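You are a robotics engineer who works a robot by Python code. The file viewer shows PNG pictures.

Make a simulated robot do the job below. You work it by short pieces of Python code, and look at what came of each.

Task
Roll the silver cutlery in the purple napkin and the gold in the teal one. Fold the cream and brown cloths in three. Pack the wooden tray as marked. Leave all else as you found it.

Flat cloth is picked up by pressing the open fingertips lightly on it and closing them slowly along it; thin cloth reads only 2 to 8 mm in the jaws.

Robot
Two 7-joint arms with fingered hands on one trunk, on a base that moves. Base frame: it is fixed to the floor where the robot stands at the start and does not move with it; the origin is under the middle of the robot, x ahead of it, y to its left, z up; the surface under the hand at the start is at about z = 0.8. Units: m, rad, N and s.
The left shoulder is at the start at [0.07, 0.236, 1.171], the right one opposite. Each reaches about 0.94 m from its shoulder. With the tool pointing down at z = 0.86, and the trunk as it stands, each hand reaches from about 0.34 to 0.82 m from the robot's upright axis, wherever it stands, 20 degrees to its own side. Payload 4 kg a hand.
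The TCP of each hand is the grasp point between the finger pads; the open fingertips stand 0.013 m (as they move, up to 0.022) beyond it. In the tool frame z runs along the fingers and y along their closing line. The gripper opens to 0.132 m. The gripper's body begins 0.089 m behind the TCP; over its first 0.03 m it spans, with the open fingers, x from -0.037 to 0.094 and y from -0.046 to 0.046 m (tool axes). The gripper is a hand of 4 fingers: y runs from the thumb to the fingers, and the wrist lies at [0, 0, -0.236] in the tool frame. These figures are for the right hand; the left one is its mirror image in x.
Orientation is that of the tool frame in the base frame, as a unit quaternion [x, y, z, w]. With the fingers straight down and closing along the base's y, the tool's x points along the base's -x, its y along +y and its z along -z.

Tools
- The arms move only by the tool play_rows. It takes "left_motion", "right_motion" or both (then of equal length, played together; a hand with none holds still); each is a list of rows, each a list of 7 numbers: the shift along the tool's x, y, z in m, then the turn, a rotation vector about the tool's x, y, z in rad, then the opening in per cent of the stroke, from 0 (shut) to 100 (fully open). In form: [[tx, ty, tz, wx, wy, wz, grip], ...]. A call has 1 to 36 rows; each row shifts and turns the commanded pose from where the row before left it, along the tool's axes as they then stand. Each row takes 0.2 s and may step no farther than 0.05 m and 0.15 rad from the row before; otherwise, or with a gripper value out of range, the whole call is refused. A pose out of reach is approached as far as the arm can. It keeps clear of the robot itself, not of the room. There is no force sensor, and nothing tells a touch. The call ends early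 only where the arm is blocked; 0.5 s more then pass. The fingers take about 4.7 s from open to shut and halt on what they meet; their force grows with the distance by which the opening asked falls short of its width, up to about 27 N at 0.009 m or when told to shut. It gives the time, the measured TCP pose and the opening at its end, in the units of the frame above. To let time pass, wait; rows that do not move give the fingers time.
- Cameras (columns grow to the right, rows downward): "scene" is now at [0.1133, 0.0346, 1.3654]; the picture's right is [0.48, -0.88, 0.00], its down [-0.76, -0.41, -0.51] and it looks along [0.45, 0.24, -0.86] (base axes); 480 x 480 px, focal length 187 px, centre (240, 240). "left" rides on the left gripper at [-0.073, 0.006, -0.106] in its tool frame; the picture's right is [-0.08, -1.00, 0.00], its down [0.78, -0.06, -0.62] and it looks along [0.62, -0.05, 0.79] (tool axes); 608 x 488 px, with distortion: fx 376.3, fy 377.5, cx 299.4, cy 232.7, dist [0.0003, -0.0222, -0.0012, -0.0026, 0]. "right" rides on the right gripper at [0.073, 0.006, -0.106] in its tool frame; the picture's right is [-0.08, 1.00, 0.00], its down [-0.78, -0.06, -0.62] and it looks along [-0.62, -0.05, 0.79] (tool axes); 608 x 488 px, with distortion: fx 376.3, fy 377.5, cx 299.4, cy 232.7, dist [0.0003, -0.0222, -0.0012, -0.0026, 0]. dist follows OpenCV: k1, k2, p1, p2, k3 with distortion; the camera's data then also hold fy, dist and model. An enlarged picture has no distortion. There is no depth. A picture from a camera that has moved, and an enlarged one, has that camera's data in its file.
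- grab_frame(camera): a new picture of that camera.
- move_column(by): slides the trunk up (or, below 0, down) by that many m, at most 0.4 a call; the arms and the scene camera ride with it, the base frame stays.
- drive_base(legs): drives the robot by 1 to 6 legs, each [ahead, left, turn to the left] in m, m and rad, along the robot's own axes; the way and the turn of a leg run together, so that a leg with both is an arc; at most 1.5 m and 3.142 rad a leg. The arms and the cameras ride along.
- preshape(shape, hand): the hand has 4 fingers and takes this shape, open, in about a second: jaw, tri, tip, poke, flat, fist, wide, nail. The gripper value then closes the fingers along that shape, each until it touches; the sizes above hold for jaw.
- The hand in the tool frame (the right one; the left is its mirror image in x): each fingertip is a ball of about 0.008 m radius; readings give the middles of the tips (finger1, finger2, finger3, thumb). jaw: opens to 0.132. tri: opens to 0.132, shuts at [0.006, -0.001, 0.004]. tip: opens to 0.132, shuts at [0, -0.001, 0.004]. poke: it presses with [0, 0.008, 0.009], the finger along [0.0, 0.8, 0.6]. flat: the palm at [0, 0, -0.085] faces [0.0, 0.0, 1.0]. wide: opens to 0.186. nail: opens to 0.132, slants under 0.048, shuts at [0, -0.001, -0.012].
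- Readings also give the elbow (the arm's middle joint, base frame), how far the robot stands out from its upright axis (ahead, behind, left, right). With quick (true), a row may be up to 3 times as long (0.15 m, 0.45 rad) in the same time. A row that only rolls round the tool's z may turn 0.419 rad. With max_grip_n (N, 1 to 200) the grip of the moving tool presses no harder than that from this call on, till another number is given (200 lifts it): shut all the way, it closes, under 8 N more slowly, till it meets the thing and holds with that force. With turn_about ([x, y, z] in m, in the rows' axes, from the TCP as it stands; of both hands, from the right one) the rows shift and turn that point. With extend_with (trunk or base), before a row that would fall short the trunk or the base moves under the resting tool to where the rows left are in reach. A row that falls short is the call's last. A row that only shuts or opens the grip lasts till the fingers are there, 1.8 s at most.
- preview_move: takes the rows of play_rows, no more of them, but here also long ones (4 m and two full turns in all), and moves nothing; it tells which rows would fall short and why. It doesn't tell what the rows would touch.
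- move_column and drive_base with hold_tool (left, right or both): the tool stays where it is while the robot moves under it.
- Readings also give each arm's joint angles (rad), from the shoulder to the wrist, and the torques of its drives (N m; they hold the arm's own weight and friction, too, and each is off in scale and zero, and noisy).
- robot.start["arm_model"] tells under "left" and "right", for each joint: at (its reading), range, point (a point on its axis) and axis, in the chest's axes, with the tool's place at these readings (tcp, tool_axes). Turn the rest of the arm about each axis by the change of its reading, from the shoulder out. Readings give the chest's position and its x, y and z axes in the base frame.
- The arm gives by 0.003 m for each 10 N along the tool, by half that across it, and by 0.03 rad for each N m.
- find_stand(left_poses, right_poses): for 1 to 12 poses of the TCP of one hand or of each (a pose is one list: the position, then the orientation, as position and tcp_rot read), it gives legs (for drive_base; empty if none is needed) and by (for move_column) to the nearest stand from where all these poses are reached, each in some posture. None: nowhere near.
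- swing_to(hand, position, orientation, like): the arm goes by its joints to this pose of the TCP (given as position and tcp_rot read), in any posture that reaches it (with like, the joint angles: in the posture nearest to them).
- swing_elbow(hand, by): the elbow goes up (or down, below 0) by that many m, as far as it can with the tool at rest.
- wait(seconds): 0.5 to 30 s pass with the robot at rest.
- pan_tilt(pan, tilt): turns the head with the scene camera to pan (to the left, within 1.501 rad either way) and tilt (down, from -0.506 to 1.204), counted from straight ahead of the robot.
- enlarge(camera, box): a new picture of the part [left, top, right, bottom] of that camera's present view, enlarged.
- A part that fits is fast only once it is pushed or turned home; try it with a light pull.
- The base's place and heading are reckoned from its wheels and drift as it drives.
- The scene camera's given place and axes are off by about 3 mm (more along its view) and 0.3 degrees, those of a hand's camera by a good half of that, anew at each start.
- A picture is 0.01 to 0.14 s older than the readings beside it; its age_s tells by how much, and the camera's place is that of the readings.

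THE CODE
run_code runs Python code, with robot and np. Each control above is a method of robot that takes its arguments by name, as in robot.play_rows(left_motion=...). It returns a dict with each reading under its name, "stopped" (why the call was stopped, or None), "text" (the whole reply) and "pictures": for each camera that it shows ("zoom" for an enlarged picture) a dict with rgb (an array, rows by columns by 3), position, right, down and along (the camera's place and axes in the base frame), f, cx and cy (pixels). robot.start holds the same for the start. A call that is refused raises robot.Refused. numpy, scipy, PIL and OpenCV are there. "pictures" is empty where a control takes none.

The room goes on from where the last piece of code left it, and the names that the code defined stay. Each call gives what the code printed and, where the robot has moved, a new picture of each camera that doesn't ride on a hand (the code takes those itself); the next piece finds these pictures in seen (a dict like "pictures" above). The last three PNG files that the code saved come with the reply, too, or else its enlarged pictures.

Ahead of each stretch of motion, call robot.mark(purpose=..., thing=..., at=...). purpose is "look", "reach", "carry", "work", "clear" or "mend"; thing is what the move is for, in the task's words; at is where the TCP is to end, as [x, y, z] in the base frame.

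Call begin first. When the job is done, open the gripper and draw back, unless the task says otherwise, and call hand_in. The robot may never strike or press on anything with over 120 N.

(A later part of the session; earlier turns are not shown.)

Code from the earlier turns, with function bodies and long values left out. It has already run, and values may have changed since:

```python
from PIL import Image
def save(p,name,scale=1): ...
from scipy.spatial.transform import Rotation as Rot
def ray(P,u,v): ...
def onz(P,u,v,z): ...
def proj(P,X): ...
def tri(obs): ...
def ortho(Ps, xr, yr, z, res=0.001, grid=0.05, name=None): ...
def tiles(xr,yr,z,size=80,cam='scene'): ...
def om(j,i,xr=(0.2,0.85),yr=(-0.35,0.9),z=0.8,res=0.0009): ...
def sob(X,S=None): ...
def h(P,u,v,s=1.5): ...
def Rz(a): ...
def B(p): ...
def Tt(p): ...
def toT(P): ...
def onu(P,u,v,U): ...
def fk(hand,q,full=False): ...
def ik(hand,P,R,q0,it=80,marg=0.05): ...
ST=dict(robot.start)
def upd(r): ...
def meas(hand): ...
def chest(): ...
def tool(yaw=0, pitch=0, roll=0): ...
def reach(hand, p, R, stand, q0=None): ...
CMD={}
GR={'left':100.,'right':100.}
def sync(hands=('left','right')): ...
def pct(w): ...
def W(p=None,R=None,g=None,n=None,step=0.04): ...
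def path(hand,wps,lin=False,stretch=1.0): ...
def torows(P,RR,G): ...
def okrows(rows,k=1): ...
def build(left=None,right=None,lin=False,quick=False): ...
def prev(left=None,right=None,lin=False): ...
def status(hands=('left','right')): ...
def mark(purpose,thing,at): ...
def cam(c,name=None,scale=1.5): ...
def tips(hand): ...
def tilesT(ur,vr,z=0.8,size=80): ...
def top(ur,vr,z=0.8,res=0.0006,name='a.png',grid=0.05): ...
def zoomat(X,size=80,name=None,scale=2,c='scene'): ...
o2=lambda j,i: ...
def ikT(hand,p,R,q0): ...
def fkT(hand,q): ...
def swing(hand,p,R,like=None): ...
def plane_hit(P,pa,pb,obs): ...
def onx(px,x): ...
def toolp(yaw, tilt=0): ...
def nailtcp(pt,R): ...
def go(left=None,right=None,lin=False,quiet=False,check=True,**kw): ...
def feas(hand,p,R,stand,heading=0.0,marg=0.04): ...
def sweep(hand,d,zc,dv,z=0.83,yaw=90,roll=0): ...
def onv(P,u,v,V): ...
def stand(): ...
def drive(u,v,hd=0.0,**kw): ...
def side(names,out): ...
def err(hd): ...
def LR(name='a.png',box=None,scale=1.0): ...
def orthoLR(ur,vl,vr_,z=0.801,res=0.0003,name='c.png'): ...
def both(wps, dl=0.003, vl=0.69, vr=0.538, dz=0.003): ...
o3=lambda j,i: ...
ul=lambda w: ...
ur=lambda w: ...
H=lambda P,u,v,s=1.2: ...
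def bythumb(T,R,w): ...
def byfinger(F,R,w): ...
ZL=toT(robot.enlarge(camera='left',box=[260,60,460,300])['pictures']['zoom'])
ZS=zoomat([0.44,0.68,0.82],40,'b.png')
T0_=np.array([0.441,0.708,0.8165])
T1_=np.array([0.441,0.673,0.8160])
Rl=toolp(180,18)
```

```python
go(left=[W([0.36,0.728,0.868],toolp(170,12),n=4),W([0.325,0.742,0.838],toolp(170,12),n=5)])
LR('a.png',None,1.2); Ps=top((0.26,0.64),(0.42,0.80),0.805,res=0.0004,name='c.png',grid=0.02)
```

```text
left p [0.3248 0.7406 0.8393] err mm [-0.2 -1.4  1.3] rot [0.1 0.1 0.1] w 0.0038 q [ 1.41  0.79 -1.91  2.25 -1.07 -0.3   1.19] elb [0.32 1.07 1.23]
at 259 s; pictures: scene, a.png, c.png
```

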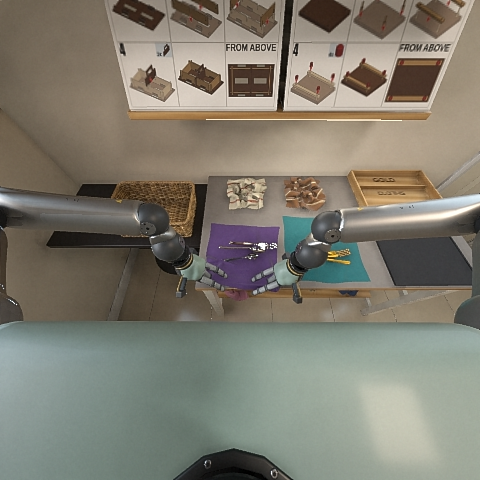

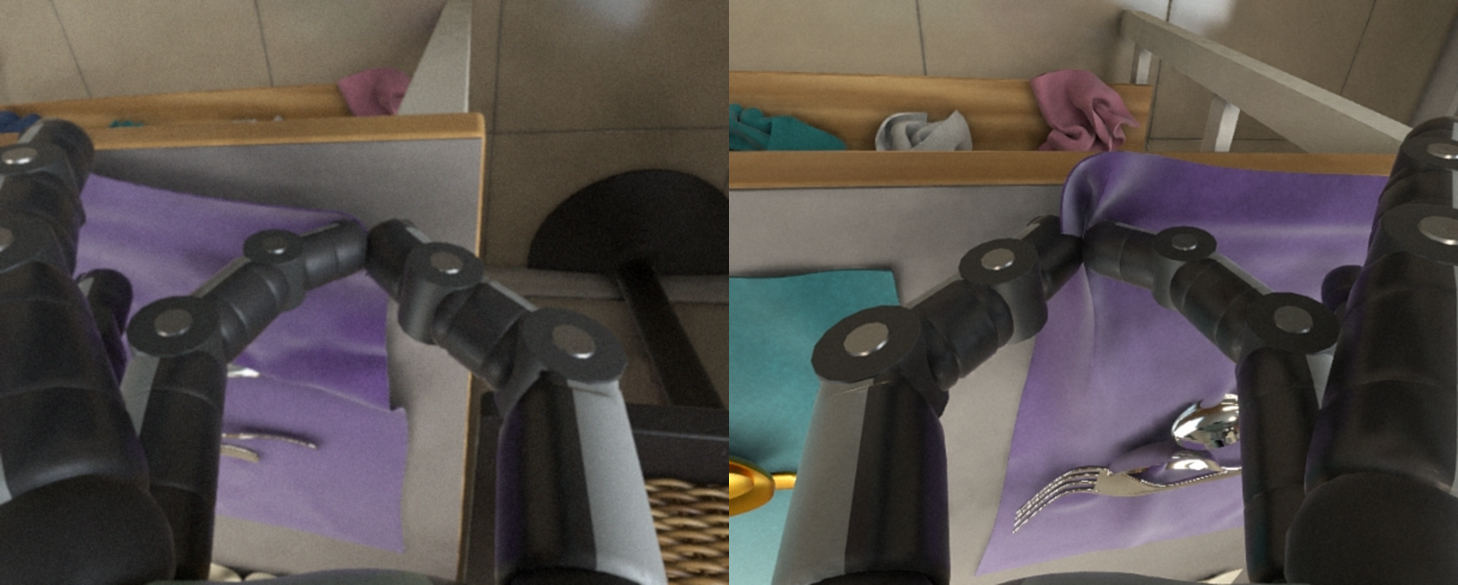

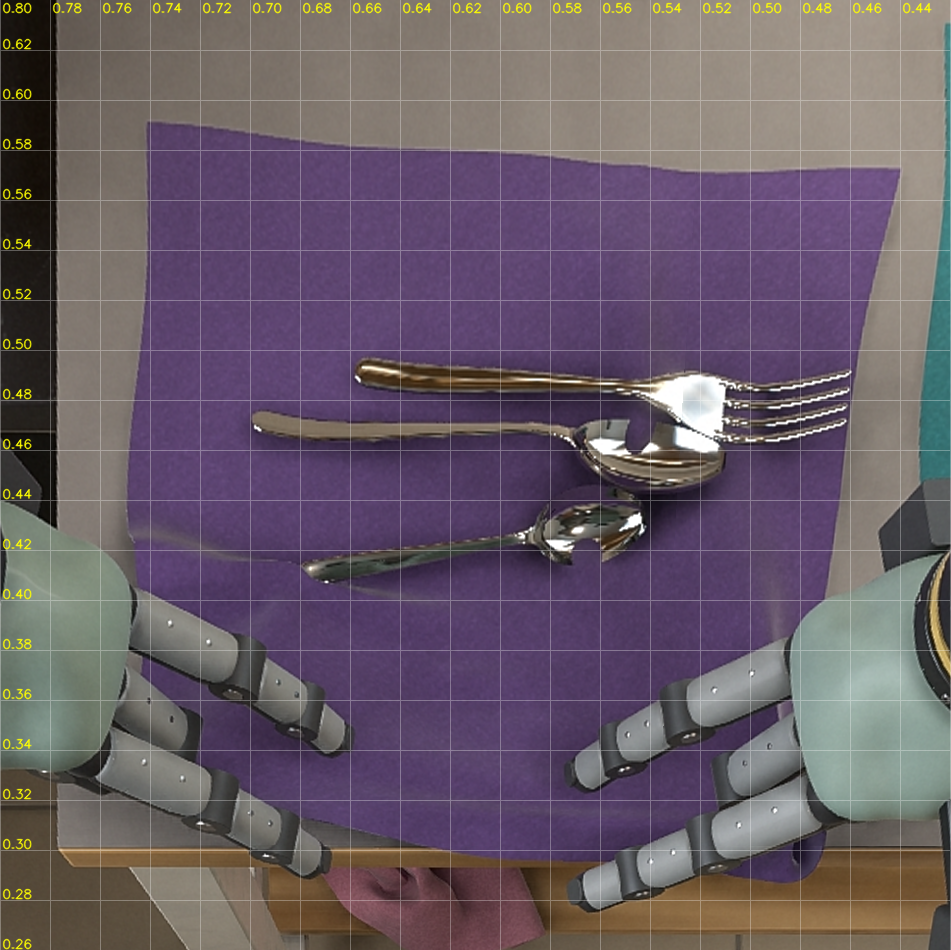

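```python
go(left=[W([0.306,0.745,0.824],n=4),W(g=pct(0.022),n=4),W([0.31,0.755,0.86],g=pct(0.035),n=3),W([0.42,0.78,0.90],toolp(175,0),pct(0.04),n=5)],
   right=[W([0.304,0.481,0.823],n=4),W(g=pct(0.024),n=4),W([0.31,0.472,0.86],g=pct(0.035),n=3),W([0.40,0.50,0.89],toolp(45,10),pct(0.04),n=5)],max_grip_n=200)
Ps=top((0.26,0.64),(0.42,0.80),0.805,res=0.0004,name='c.png',grid=0.02)
upd(robot.preshape(shape='nail',hand='right')); GR['right']=100.
Rr=toolp(88,14)
mark('reach','silver fork',[0.485,0.575,0.81])
go(right=[W([0.46,0.56,0.875],Rr,pct(0.06),n=12),W(nailtcp([0.485,0.578,0.852],Rr),Rr,pct(0.016),n=9)])
Rc=cam('right','a.png'); ortho(Rc,(0.38,0.54),(0.44,0.72),0.815,res=0.0003,name='b.png',grid=0.02);
```

```text
left p [0.4201 0.7787 0.9003] err mm [ 0.1 -1.3  0.3] rot [-0.2  0.1 -0. ] w 0.0379 q [ 1.68  0.66 -1.94  2.07 -1.26 -0.07  1.3 ] elb [0.35 1.04 1.3 ]
right p [0.3997 0.499  0.8885] err mm [-0.3 -1.  -1.5] rot [-0.1 -0.  -0.2] w 0.038 q [ 1.61  0.61 -1.9   2.01 -1.18  0.04  0.59] elb [0.35 0.2  1.28]
right p [0.4804 0.5773 0.8395] err mm [-0.2 -0.8 -1.2] rot [0.  0.1 0.1] w 0.0166 q [ 1.58  0.13 -2.06  1.34 -1.17  0.35 -0.32] elb [0.4  0.36 1.27]
at 271 s; pictures: scene, c.png, a.png, b.png
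```

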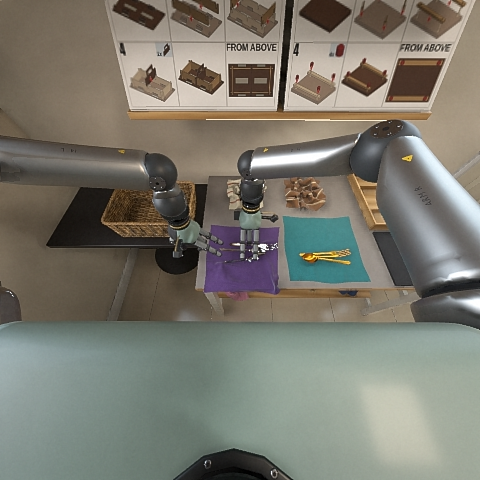

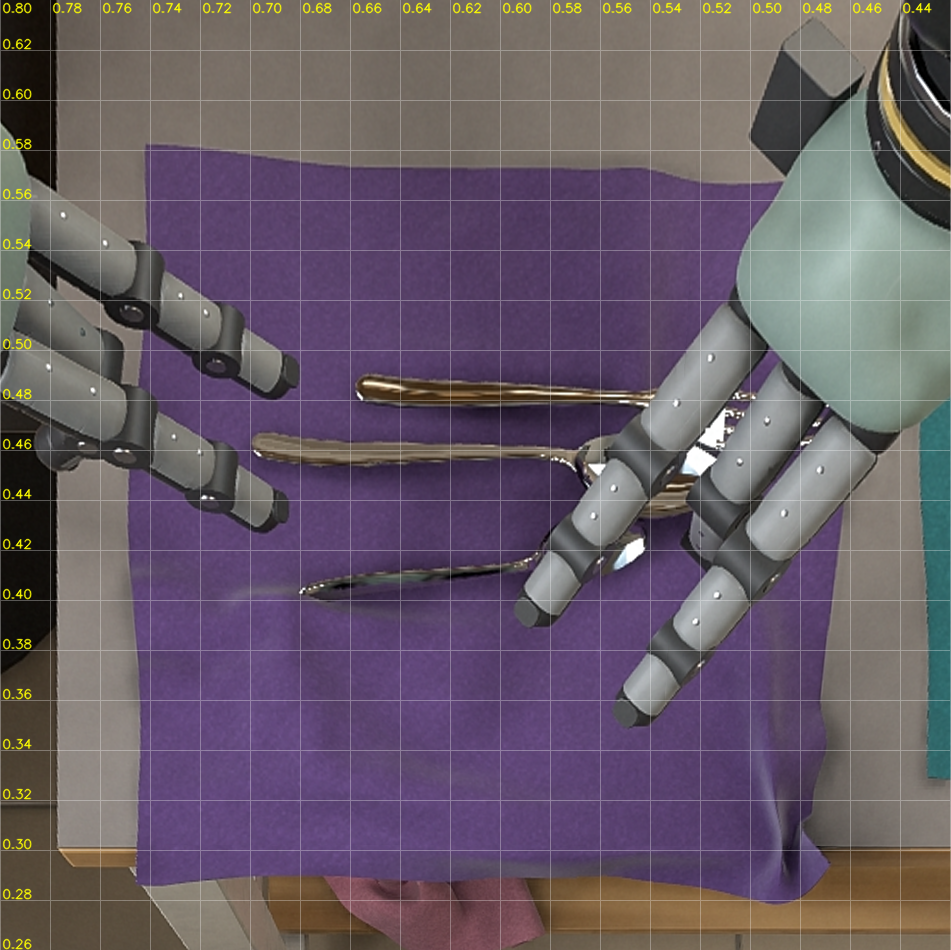

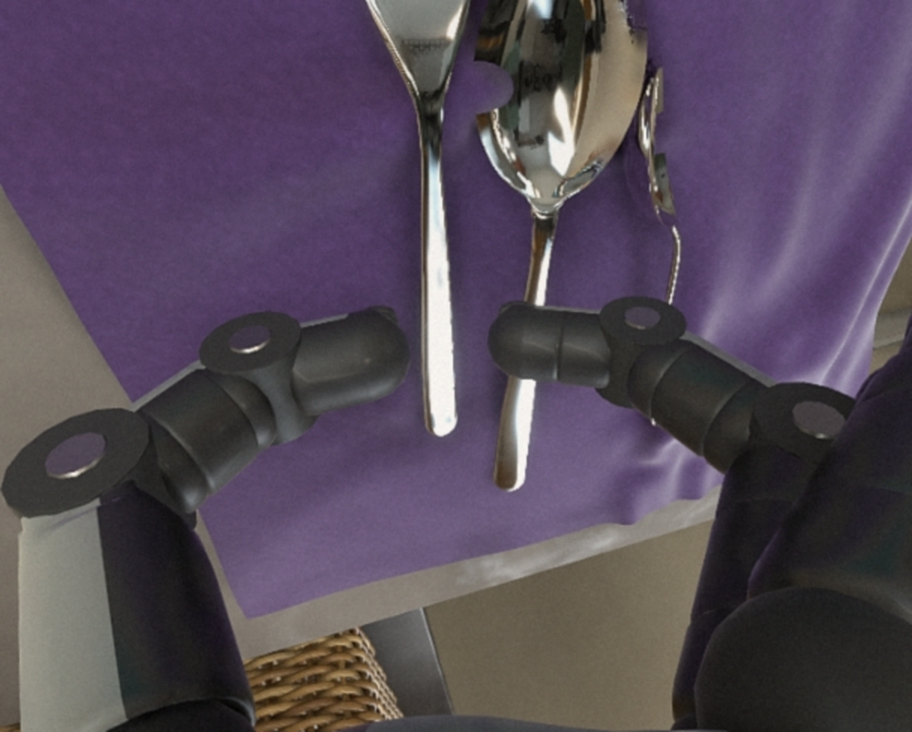

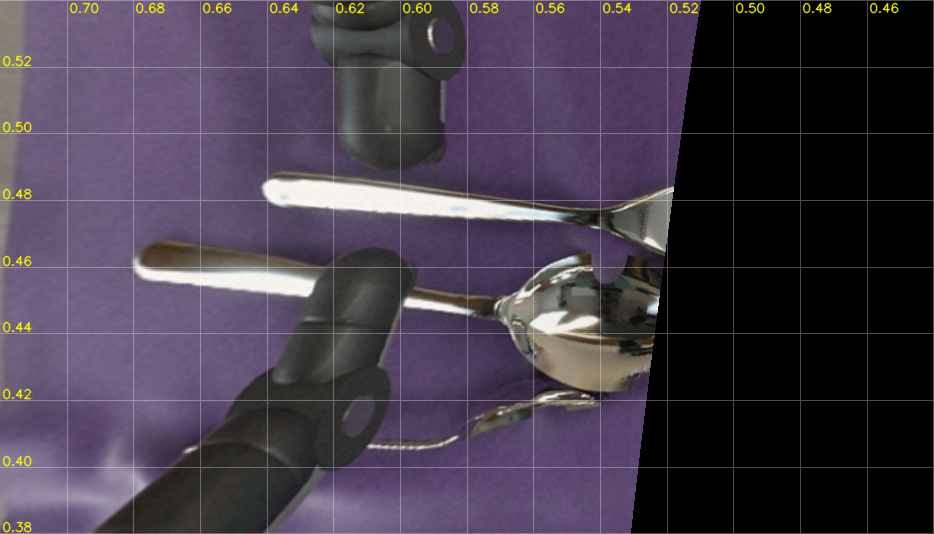

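```python
save(toT(robot.enlarge(camera='right',box=[290,0,500,200])['pictures']['zoom']),'a.png',1.6)
cam('left','b.png')
zoomat([0.43,0.60,0.81],70,'c.png');
```

```text
at 271 s; pictures: a.png, b.png, c.png
```

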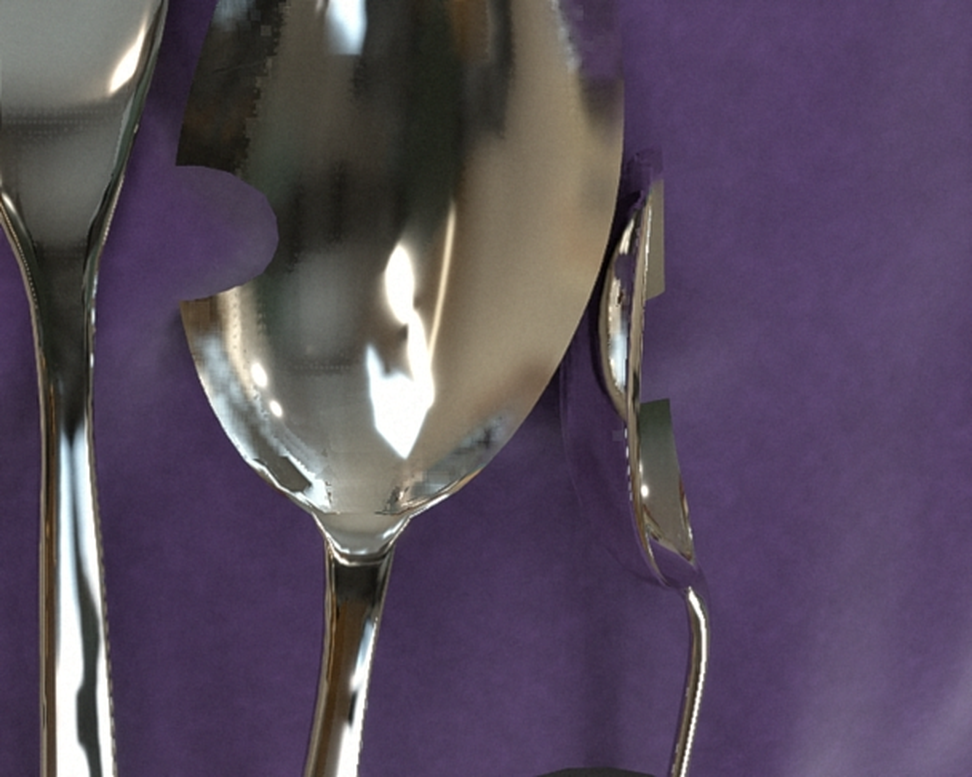

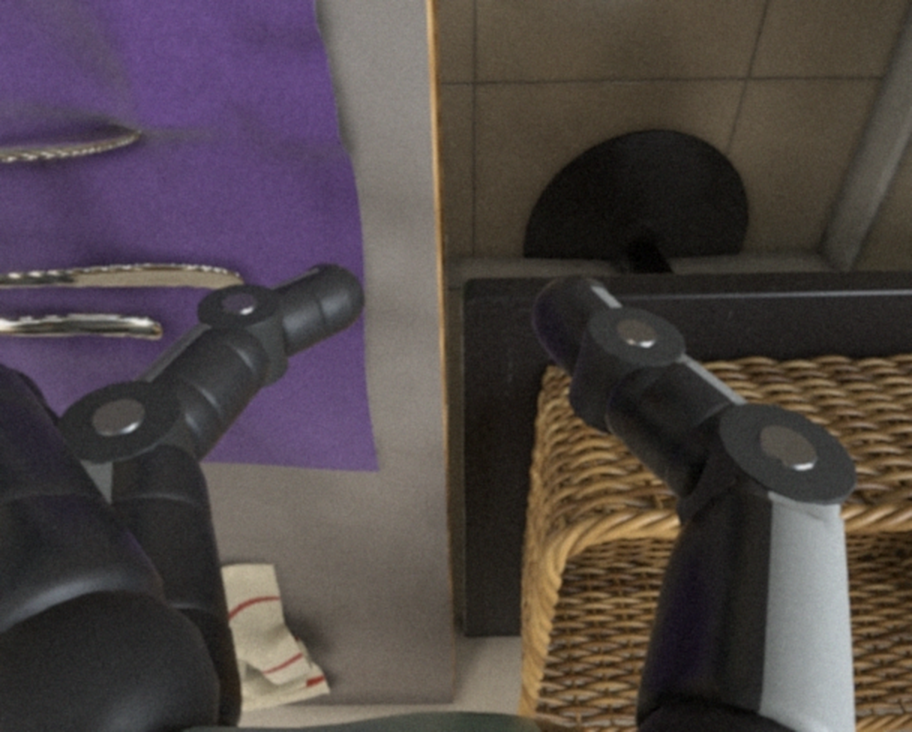

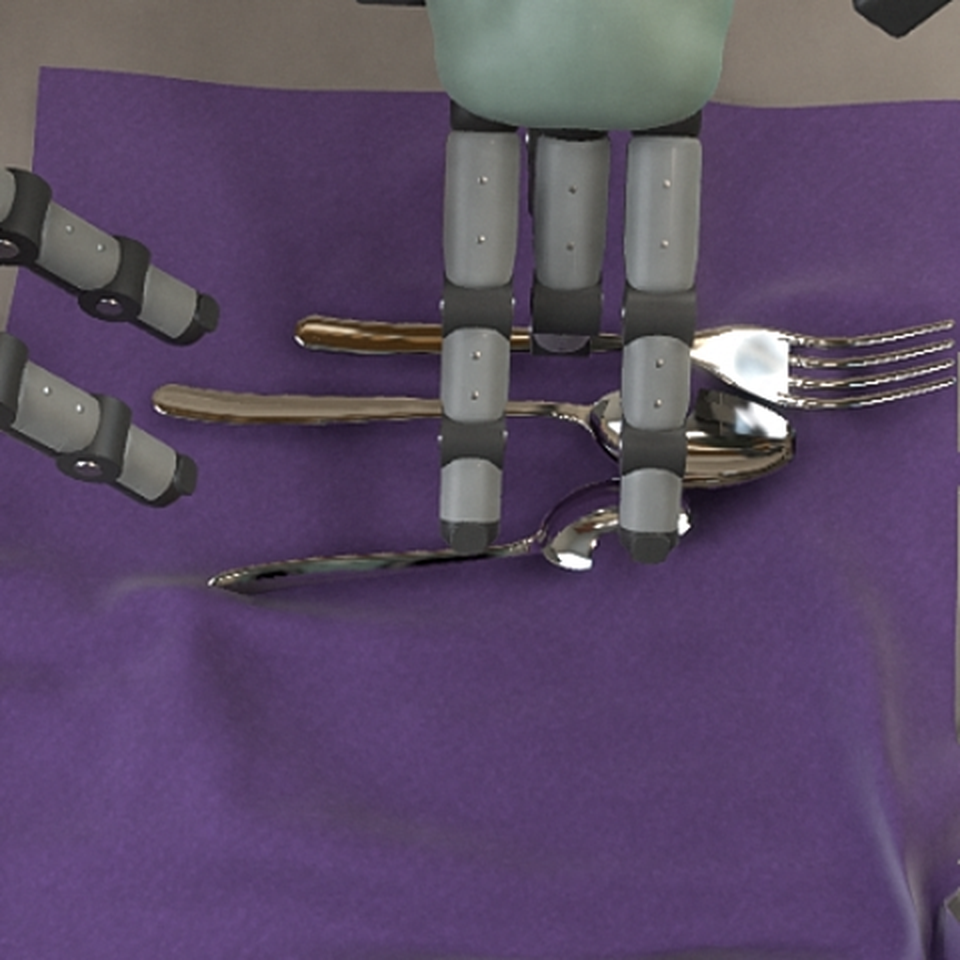

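```python
status()
import inspect
top((0.26,0.92),(0.08,0.80),0.803,0.0008,'top.png',0.05)
LR('lr.png')
```

```text
left p [0.42   0.7794 0.9001] err mm [ 0.  -0.6  0.1] rot [-0.3  0.1 -0. ] w 0.0379 q [ 1.68  0.66 -1.94  2.07 -1.26 -0.07  1.3 ] elb [0.35 1.04 1.3 ]
right p [0.4804 0.5773 0.8395] err mm [-0.2 -0.8 -1.2] rot [0.  0.1 0.1] w 0.0166 q [ 1.58  0.13 -2.06  1.34 -1.17  0.35 -0.32] elb [0.4  0.36 1.27]
at 271 s; pictures: top.png, lr.png
```

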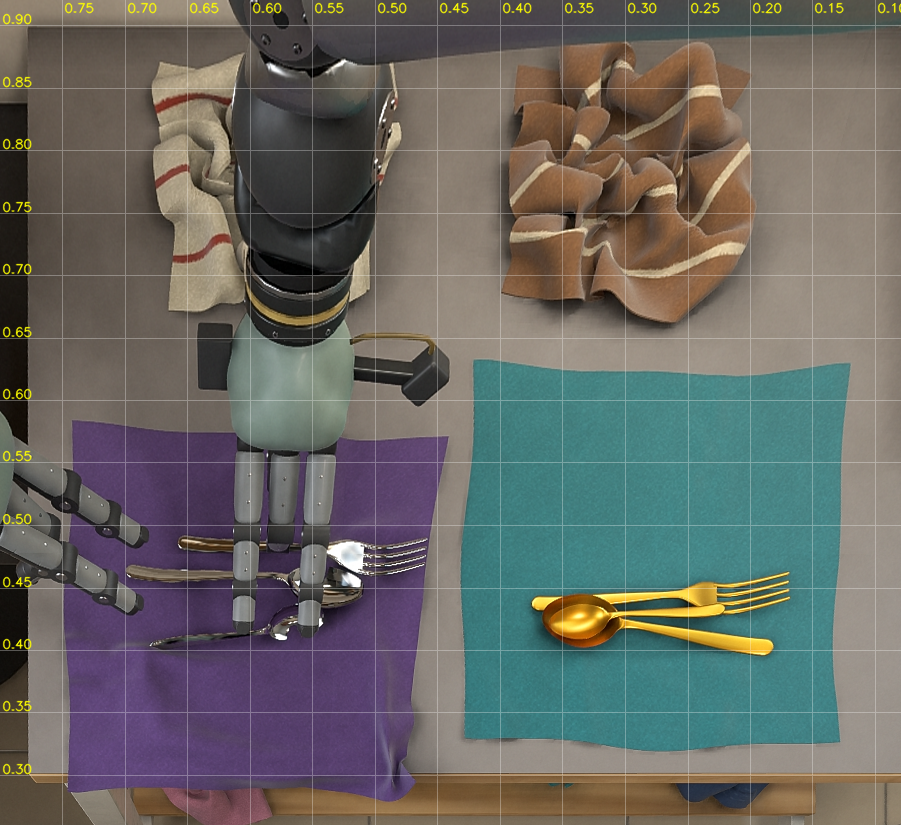

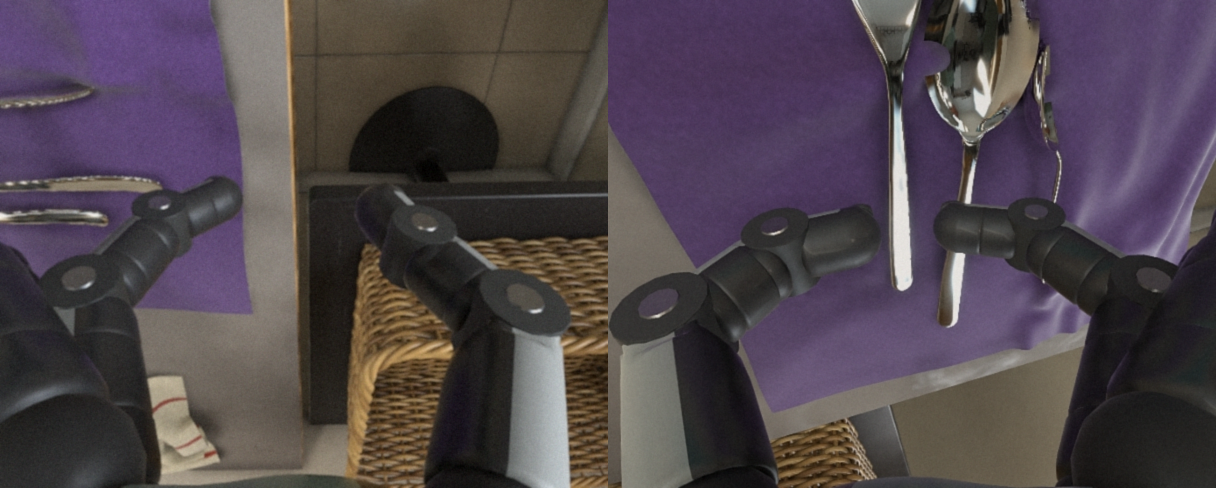

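```python
import dis
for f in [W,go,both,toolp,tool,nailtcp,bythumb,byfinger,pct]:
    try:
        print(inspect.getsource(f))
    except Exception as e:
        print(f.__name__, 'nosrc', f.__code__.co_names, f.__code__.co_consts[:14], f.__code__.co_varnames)
print(GR, CMD)
print(tips('right'))
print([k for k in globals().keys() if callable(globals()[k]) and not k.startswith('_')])
```

```text
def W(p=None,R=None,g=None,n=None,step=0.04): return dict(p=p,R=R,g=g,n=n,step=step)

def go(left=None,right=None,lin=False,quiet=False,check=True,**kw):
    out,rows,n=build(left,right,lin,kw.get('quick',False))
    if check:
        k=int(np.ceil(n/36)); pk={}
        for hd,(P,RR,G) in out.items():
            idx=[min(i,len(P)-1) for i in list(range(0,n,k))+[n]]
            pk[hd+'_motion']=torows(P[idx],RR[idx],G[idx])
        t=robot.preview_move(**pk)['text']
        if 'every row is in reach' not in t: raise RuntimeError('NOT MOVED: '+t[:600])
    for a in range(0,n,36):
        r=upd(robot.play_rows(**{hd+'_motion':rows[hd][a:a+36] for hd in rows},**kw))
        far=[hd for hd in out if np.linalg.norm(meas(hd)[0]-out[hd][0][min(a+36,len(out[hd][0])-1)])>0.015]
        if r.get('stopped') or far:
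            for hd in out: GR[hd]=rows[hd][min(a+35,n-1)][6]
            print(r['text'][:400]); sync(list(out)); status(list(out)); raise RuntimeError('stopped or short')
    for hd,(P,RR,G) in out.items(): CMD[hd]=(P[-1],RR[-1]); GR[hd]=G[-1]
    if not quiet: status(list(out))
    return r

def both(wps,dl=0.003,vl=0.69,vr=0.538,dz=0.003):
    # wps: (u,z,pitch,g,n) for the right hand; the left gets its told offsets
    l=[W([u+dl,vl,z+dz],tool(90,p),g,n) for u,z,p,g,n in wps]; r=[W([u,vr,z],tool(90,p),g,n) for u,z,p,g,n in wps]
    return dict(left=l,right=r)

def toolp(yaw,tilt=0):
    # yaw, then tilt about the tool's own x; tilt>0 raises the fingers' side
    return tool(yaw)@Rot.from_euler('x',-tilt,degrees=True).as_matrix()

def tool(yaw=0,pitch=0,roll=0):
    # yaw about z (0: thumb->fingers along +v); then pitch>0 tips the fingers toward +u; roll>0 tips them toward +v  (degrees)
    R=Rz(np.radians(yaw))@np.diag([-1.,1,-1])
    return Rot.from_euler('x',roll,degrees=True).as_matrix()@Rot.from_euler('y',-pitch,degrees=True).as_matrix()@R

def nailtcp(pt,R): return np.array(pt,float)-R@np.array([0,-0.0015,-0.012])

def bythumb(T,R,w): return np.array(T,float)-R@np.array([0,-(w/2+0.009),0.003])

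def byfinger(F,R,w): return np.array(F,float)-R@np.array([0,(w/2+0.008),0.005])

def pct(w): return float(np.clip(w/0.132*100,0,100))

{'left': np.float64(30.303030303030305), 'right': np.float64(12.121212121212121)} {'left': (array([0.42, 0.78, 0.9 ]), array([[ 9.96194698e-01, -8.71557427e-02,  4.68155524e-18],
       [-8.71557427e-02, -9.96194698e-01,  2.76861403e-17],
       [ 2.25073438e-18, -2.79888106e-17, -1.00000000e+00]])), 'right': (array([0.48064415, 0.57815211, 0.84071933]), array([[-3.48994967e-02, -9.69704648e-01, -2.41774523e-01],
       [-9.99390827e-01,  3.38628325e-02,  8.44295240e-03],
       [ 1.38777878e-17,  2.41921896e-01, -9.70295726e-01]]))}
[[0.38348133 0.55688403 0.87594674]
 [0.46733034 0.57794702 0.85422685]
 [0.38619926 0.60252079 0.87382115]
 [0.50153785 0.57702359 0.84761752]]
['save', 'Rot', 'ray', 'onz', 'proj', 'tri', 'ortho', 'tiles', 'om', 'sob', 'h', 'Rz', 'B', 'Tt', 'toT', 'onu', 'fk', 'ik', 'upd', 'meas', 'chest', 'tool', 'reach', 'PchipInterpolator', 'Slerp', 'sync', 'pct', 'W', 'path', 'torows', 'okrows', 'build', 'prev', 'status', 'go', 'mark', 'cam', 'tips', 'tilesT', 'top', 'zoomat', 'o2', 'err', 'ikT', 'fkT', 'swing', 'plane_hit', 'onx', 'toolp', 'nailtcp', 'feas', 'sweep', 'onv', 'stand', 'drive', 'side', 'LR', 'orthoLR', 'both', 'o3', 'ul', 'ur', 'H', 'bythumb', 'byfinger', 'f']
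at 271 s; pictures: none, as the robot has not moved
```

```python
P=cam('right','r.png',2)
for nm,(x,y) in dict(neck=(287,65),mid=(291,160),end=(294,285),sneck=(362,145),send=(338,322)).items():
    print(nm,[onz(P,x,y,z).round(4) for z in (0.808,0.813,0.818)])
```

```text
neck [array([0.4725, 0.5395, 0.808 ]), array([0.4735, 0.5382, 0.813 ]), array([0.4744, 0.5369, 0.818 ])]
mid [array([0.4756, 0.5751, 0.808 ]), array([0.4765, 0.5725, 0.813 ]), array([0.4773, 0.5699, 0.818 ])]
end [array([0.4829, 0.645 , 0.808 ]), array([0.4834, 0.6398, 0.813 ]), array([0.484 , 0.6346, 0.818 ])]
sneck [array([0.4453, 0.5753, 0.808 ]), array([0.4473, 0.5727, 0.813 ]), array([0.4492, 0.57  , 0.818 ])]
send [array([0.4608, 0.6844, 0.808 ]), array([0.4622, 0.6778, 0.813 ]), array([0.4636, 0.6711, 0.818 ])]
at 271 s; pictures: r.png
```

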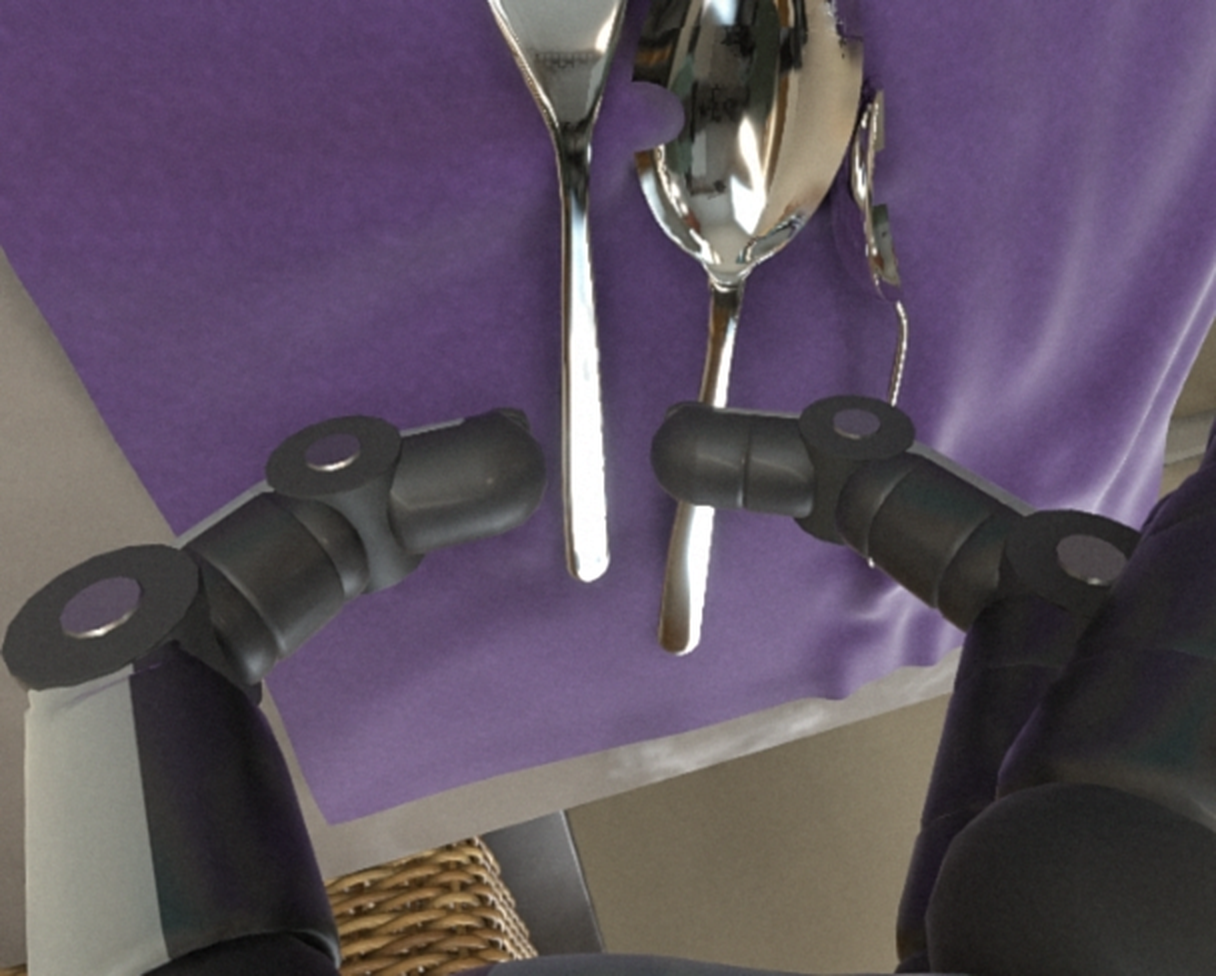

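```python
R=toolp(86,12)
pt=np.array([0.4775,0.563,0.8175])
mark('reach','silver fork',nailtcp(pt,R))
go(right=[W(nailtcp(pt+[0,0,0.014],R),R,pct(0.014),n=2),W(nailtcp(pt,R),R,pct(0.014),n=3)])
print(tips('right').round(4))
P=cam('right','r0.png',1.0)
go(right=[W(g=0,n=1),W(n=3)],max_grip_n=6)
print(tips('right').round(4))
P=cam('right','r1.png',1.0)
mark('carry','silver fork',nailtcp(pt+[0,0,0.024],R))
go(right=[W(nailtcp(pt+[0,0,0.024],R),R,n=4)])
P=cam('right','r2.png',1.0)
side(['r0.png','r1.png','r2.png'],'a.png')
zoomat([0.45,0.58,0.81],90,'z.png',2)
```

```text
right p [0.4733 0.5626 0.8049] err mm [-0.2 -0.7 -1.2] rot [ 0.1  0.  -0.1] w 0.0138 q [ 1.52  0.17 -2.07  1.38 -1.12  0.24 -0.28] elb [0.4  0.34 1.25]
[[0.3749 0.546  0.8361]
 [0.4603 0.5635 0.8186]
 [0.3789 0.5927 0.835 ]
 [0.4924 0.5621 0.814 ]]
right p [0.4733 0.5627 0.8051] err mm [-0.2 -0.6 -1. ] rot [ 0.1  0.  -0.1] w 0.0 q [ 1.52  0.18 -2.07  1.39 -1.12  0.24 -0.28] elb [0.4  0.34 1.25]
[[0.3892 0.5452 0.8206]
 [0.4713 0.5628 0.8178]
 [0.393  0.5921 0.8224]
 [0.4854 0.5615 0.816 ]]
right p [0.4731 0.5629 0.8296] err mm [-0.5 -0.4 -0.5] rot [ 0.1  0.  -0.1] w 0.0 q [ 1.56  0.19 -2.04  1.43 -1.15  0.26 -0.26] elb [0.4  0.34 1.27]
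at 275 s; pictures: scene, a.png, z.png
```

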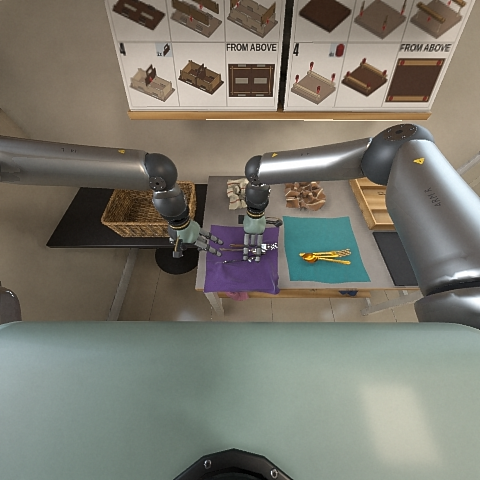

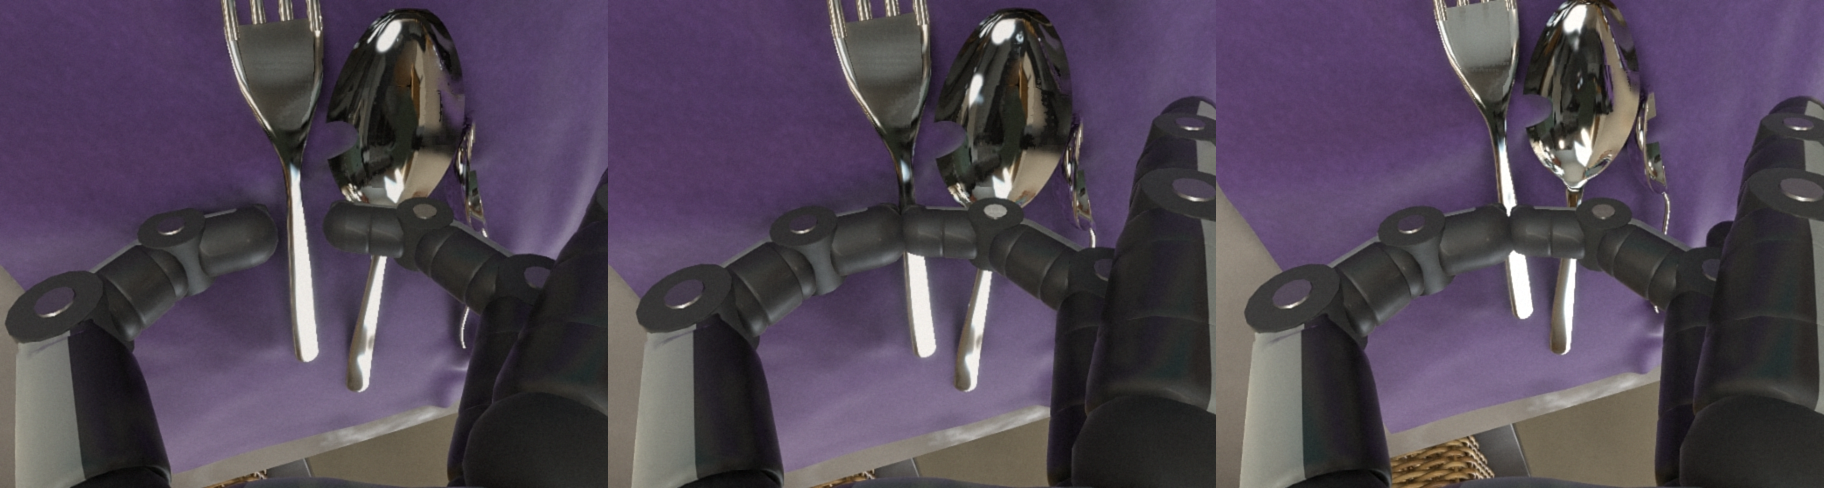

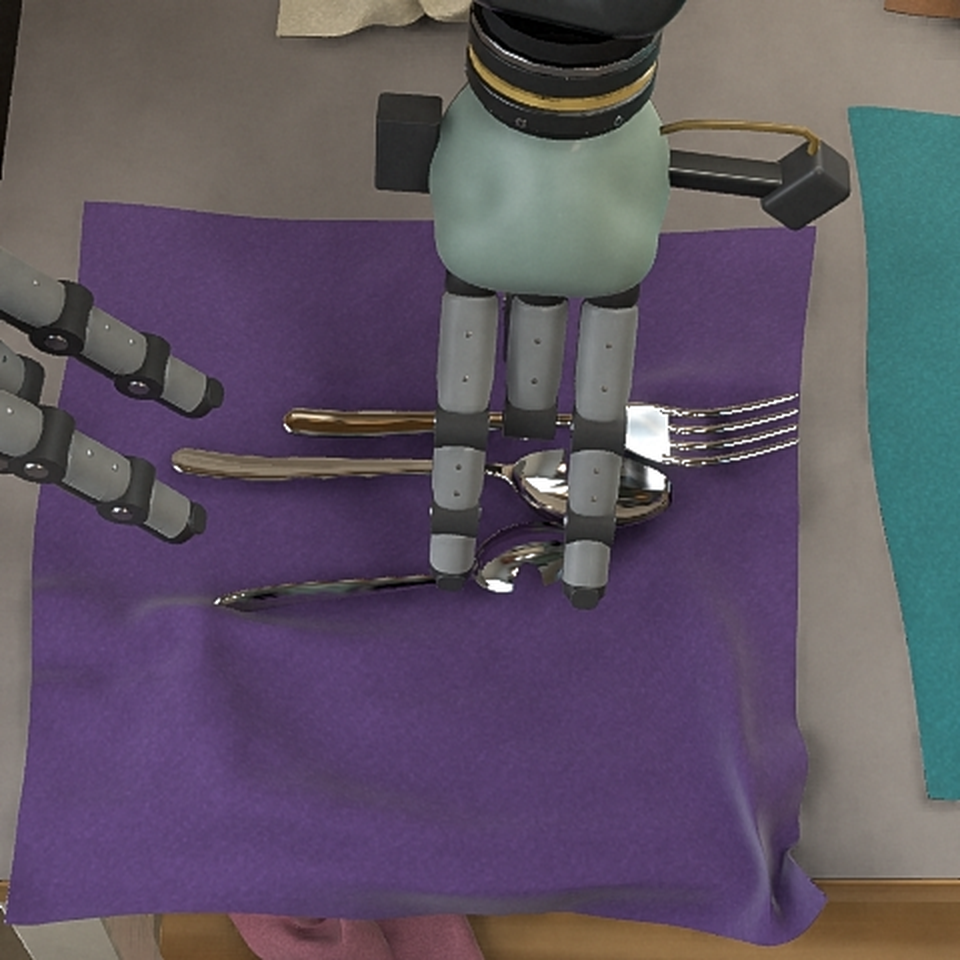

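```python
P2=P; P0=dict(P); P0['position']=np.array(P['position'])+np.array([0.4733-0.4731,0.5626-0.5629,0.8049-0.8296])
print('neck',tri([h(P0,291,162,1),h(P2,281,117,1)]))
print('end',tri([h(P0,307,360,1),h(P2,307,318,1)]))
print('tine root',tri([h(P0,277,21,1),h(P2,263,3,1)]))
print('spoon end',tri([h(P0,357,390,1),h(P2,344,352,1)]))
print('spoon tip',tri([h(P0,400,9,1),h(P2,365,0,1)]))
im0=Image.open('r0.png').crop((180,0,480,400)).resize((900,1200)); im2=Image.open('r2.png').crop((180,0,480,400)).resize((900,1200))
im0.save('t1.png'); im2.save('t2.png'); side(['t1.png','t2.png'],'a.png')
```

```text
neck (array([0.47578533, 0.52702277, 0.83830604]), [0.0011672509569950035, 0.0011672509569950755])
end (array([0.48008843, 0.64101971, 0.81178363]), [0.00283252802761952, 0.0028325280276194713])
tine root (array([0.47238822, 0.50336077, 0.82097668]), [0.000378550498875662, 0.00037855049887551307])
spoon end (array([0.45957733, 0.68892865, 0.80617558]), [0.00018115031597083368, 0.00018115031597083526])
spoon tip (array([0.43954888, 0.50887137, 0.80757572]), [0.00035414990893455626, 0.0003541499089343506])
Traceback (most recent call last):
  File "code94", line 7, in <module>
    im0=Image.open('r0.png').crop((180,0,480,400)).resize((900,1200)); im2=Image.open('r2.png').crop((180,0,480,400)).resize((900,1200))
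        ~~~~~~~~~~^^^^^^^^^^
FileNotFoundError: [Errno 2] No such file or directory: 'r0.png'
at 275 s; pictures: none, as the robot has not moved
```

```python
R=toolp(86,10)
pt=np.array([0.477,0.561,0.8132])
mark('mend','silver fork',nailtcp(pt,R))
go(right=[W(nailtcp(pt+[0,0,0.018],R),R,pct(0.014),n=3),W(nailtcp(pt,R),R,pct(0.014),n=3)])
print(tips('right').round(4))
P0=cam('right','r0.png',1.0)
go(right=[W(g=0,n=1),W(n=3)],max_grip_n=6)
print(tips('right').round(4))
P1=cam('right','r1.png',1.0)
mark('carry','silver fork',nailtcp(pt+[0,0,0.024],R))
go(right=[W(nailtcp(pt+[0,0,0.024],R),R,n=4)])
P2=cam('right','r2.png',1.0)
side(['r0.png','r1.png','r2.png'],'a.png')
zoomat([0.45,0.58,0.81],90,'z.png',2)
```

```text
right p [0.4735 0.5606 0.8022] err mm [ 0.  -0.6  0.6] rot [ 0.1  0.4 -0.1] w 0.0139 q [ 1.52  0.19 -2.06  1.41 -1.11  0.2  -0.26] elb [0.4  0.34 1.25]
[[0.3783 0.5441 0.8277]
 [0.4627 0.5615 0.8157]
 [0.3768 0.5913 0.833 ]
 [0.4923 0.5593 0.811 ]]
right p [0.4729 0.5606 0.8016] err mm [-0.6 -0.6 -0. ] rot [ 0.1  0.2 -0.1] w 0.0025 q [ 1.52  0.19 -2.06  1.42 -1.11  0.19 -0.26] elb [0.4  0.34 1.25]
[[0.3824 0.5438 0.8208]
 [0.4672 0.5606 0.8142]
 [0.3883 0.5898 0.8193]
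 [0.4856 0.5606 0.8121]]
right p [0.473  0.5603 0.8245] err mm [-0.4 -1.  -1.1] rot [ 0.1  0.2 -0.1] w 0.0014 q [ 1.56  0.21 -2.04  1.46 -1.14  0.21 -0.24] elb [0.4  0.33 1.26]
at 280 s; pictures: scene, a.png, z.png
```

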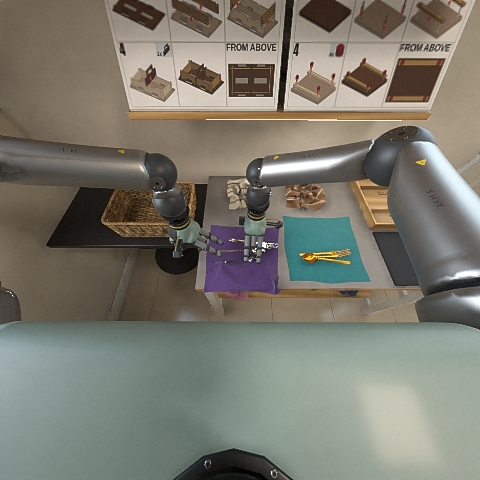

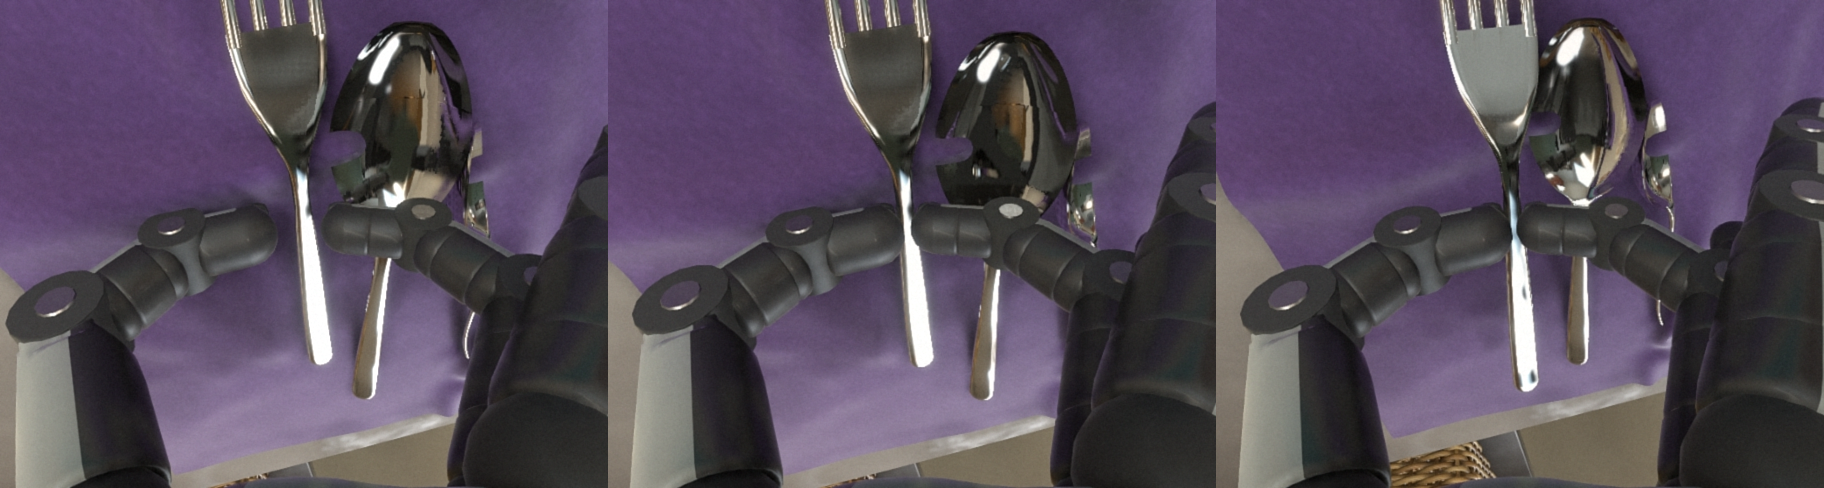

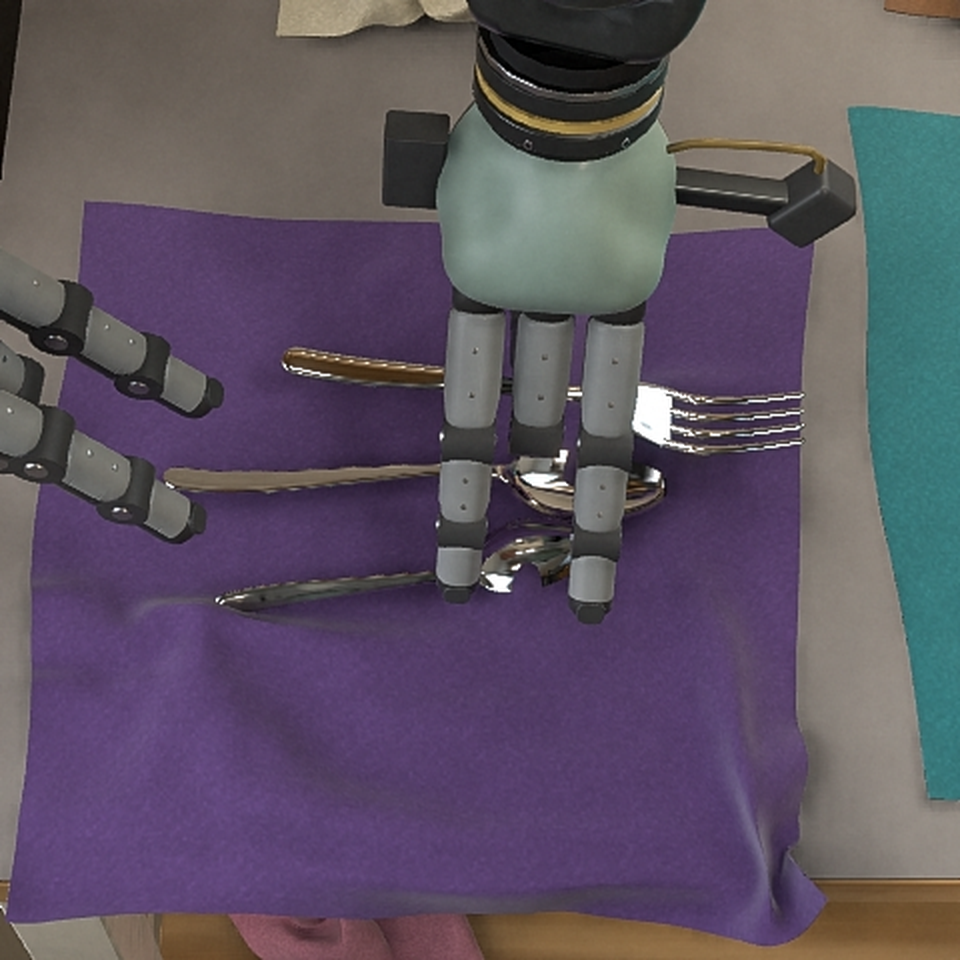

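```python
R=toolp(86,10)
R2=Rot.from_euler('x',-10,degrees=True).as_matrix()@toolp(89,10)   # tines' side up
mark('carry','silver fork',nailtcp([0.445,0.607,0.85],R2))
go(right=[W(nailtcp([0.475,0.575,0.85],R),R,n=3),W(nailtcp([0.468,0.607,0.853],R2),R2,n=5)],
   left=[W([0.52,0.79,0.90],toolp(178,0),n=8)],max_grip_n=8)
P2=cam('right','r2.png',1.5)
zoomat([0.45,0.58,0.81],90,'z.png',2)
```

```text
left p [0.5195 0.7889 0.9011] err mm [-0.5 -1.1  1.1] rot [-0.1  0.1 -0. ] w 0.0379 q [ 1.68  0.57 -1.95  1.7  -1.24  0.05  1.09] elb [0.36 1.01 1.31]
right p [0.4639 0.6048 0.8412] err mm [-0.5 -0.3 -0.4] rot [0.3 0.2 0. ] w 0.0012 q [ 1.6  -0.06 -2.08  1.31 -1.27  0.29 -0.18] elb [0.4  0.43 1.28]
at 283 s; pictures: scene, r2.png, z.png
```

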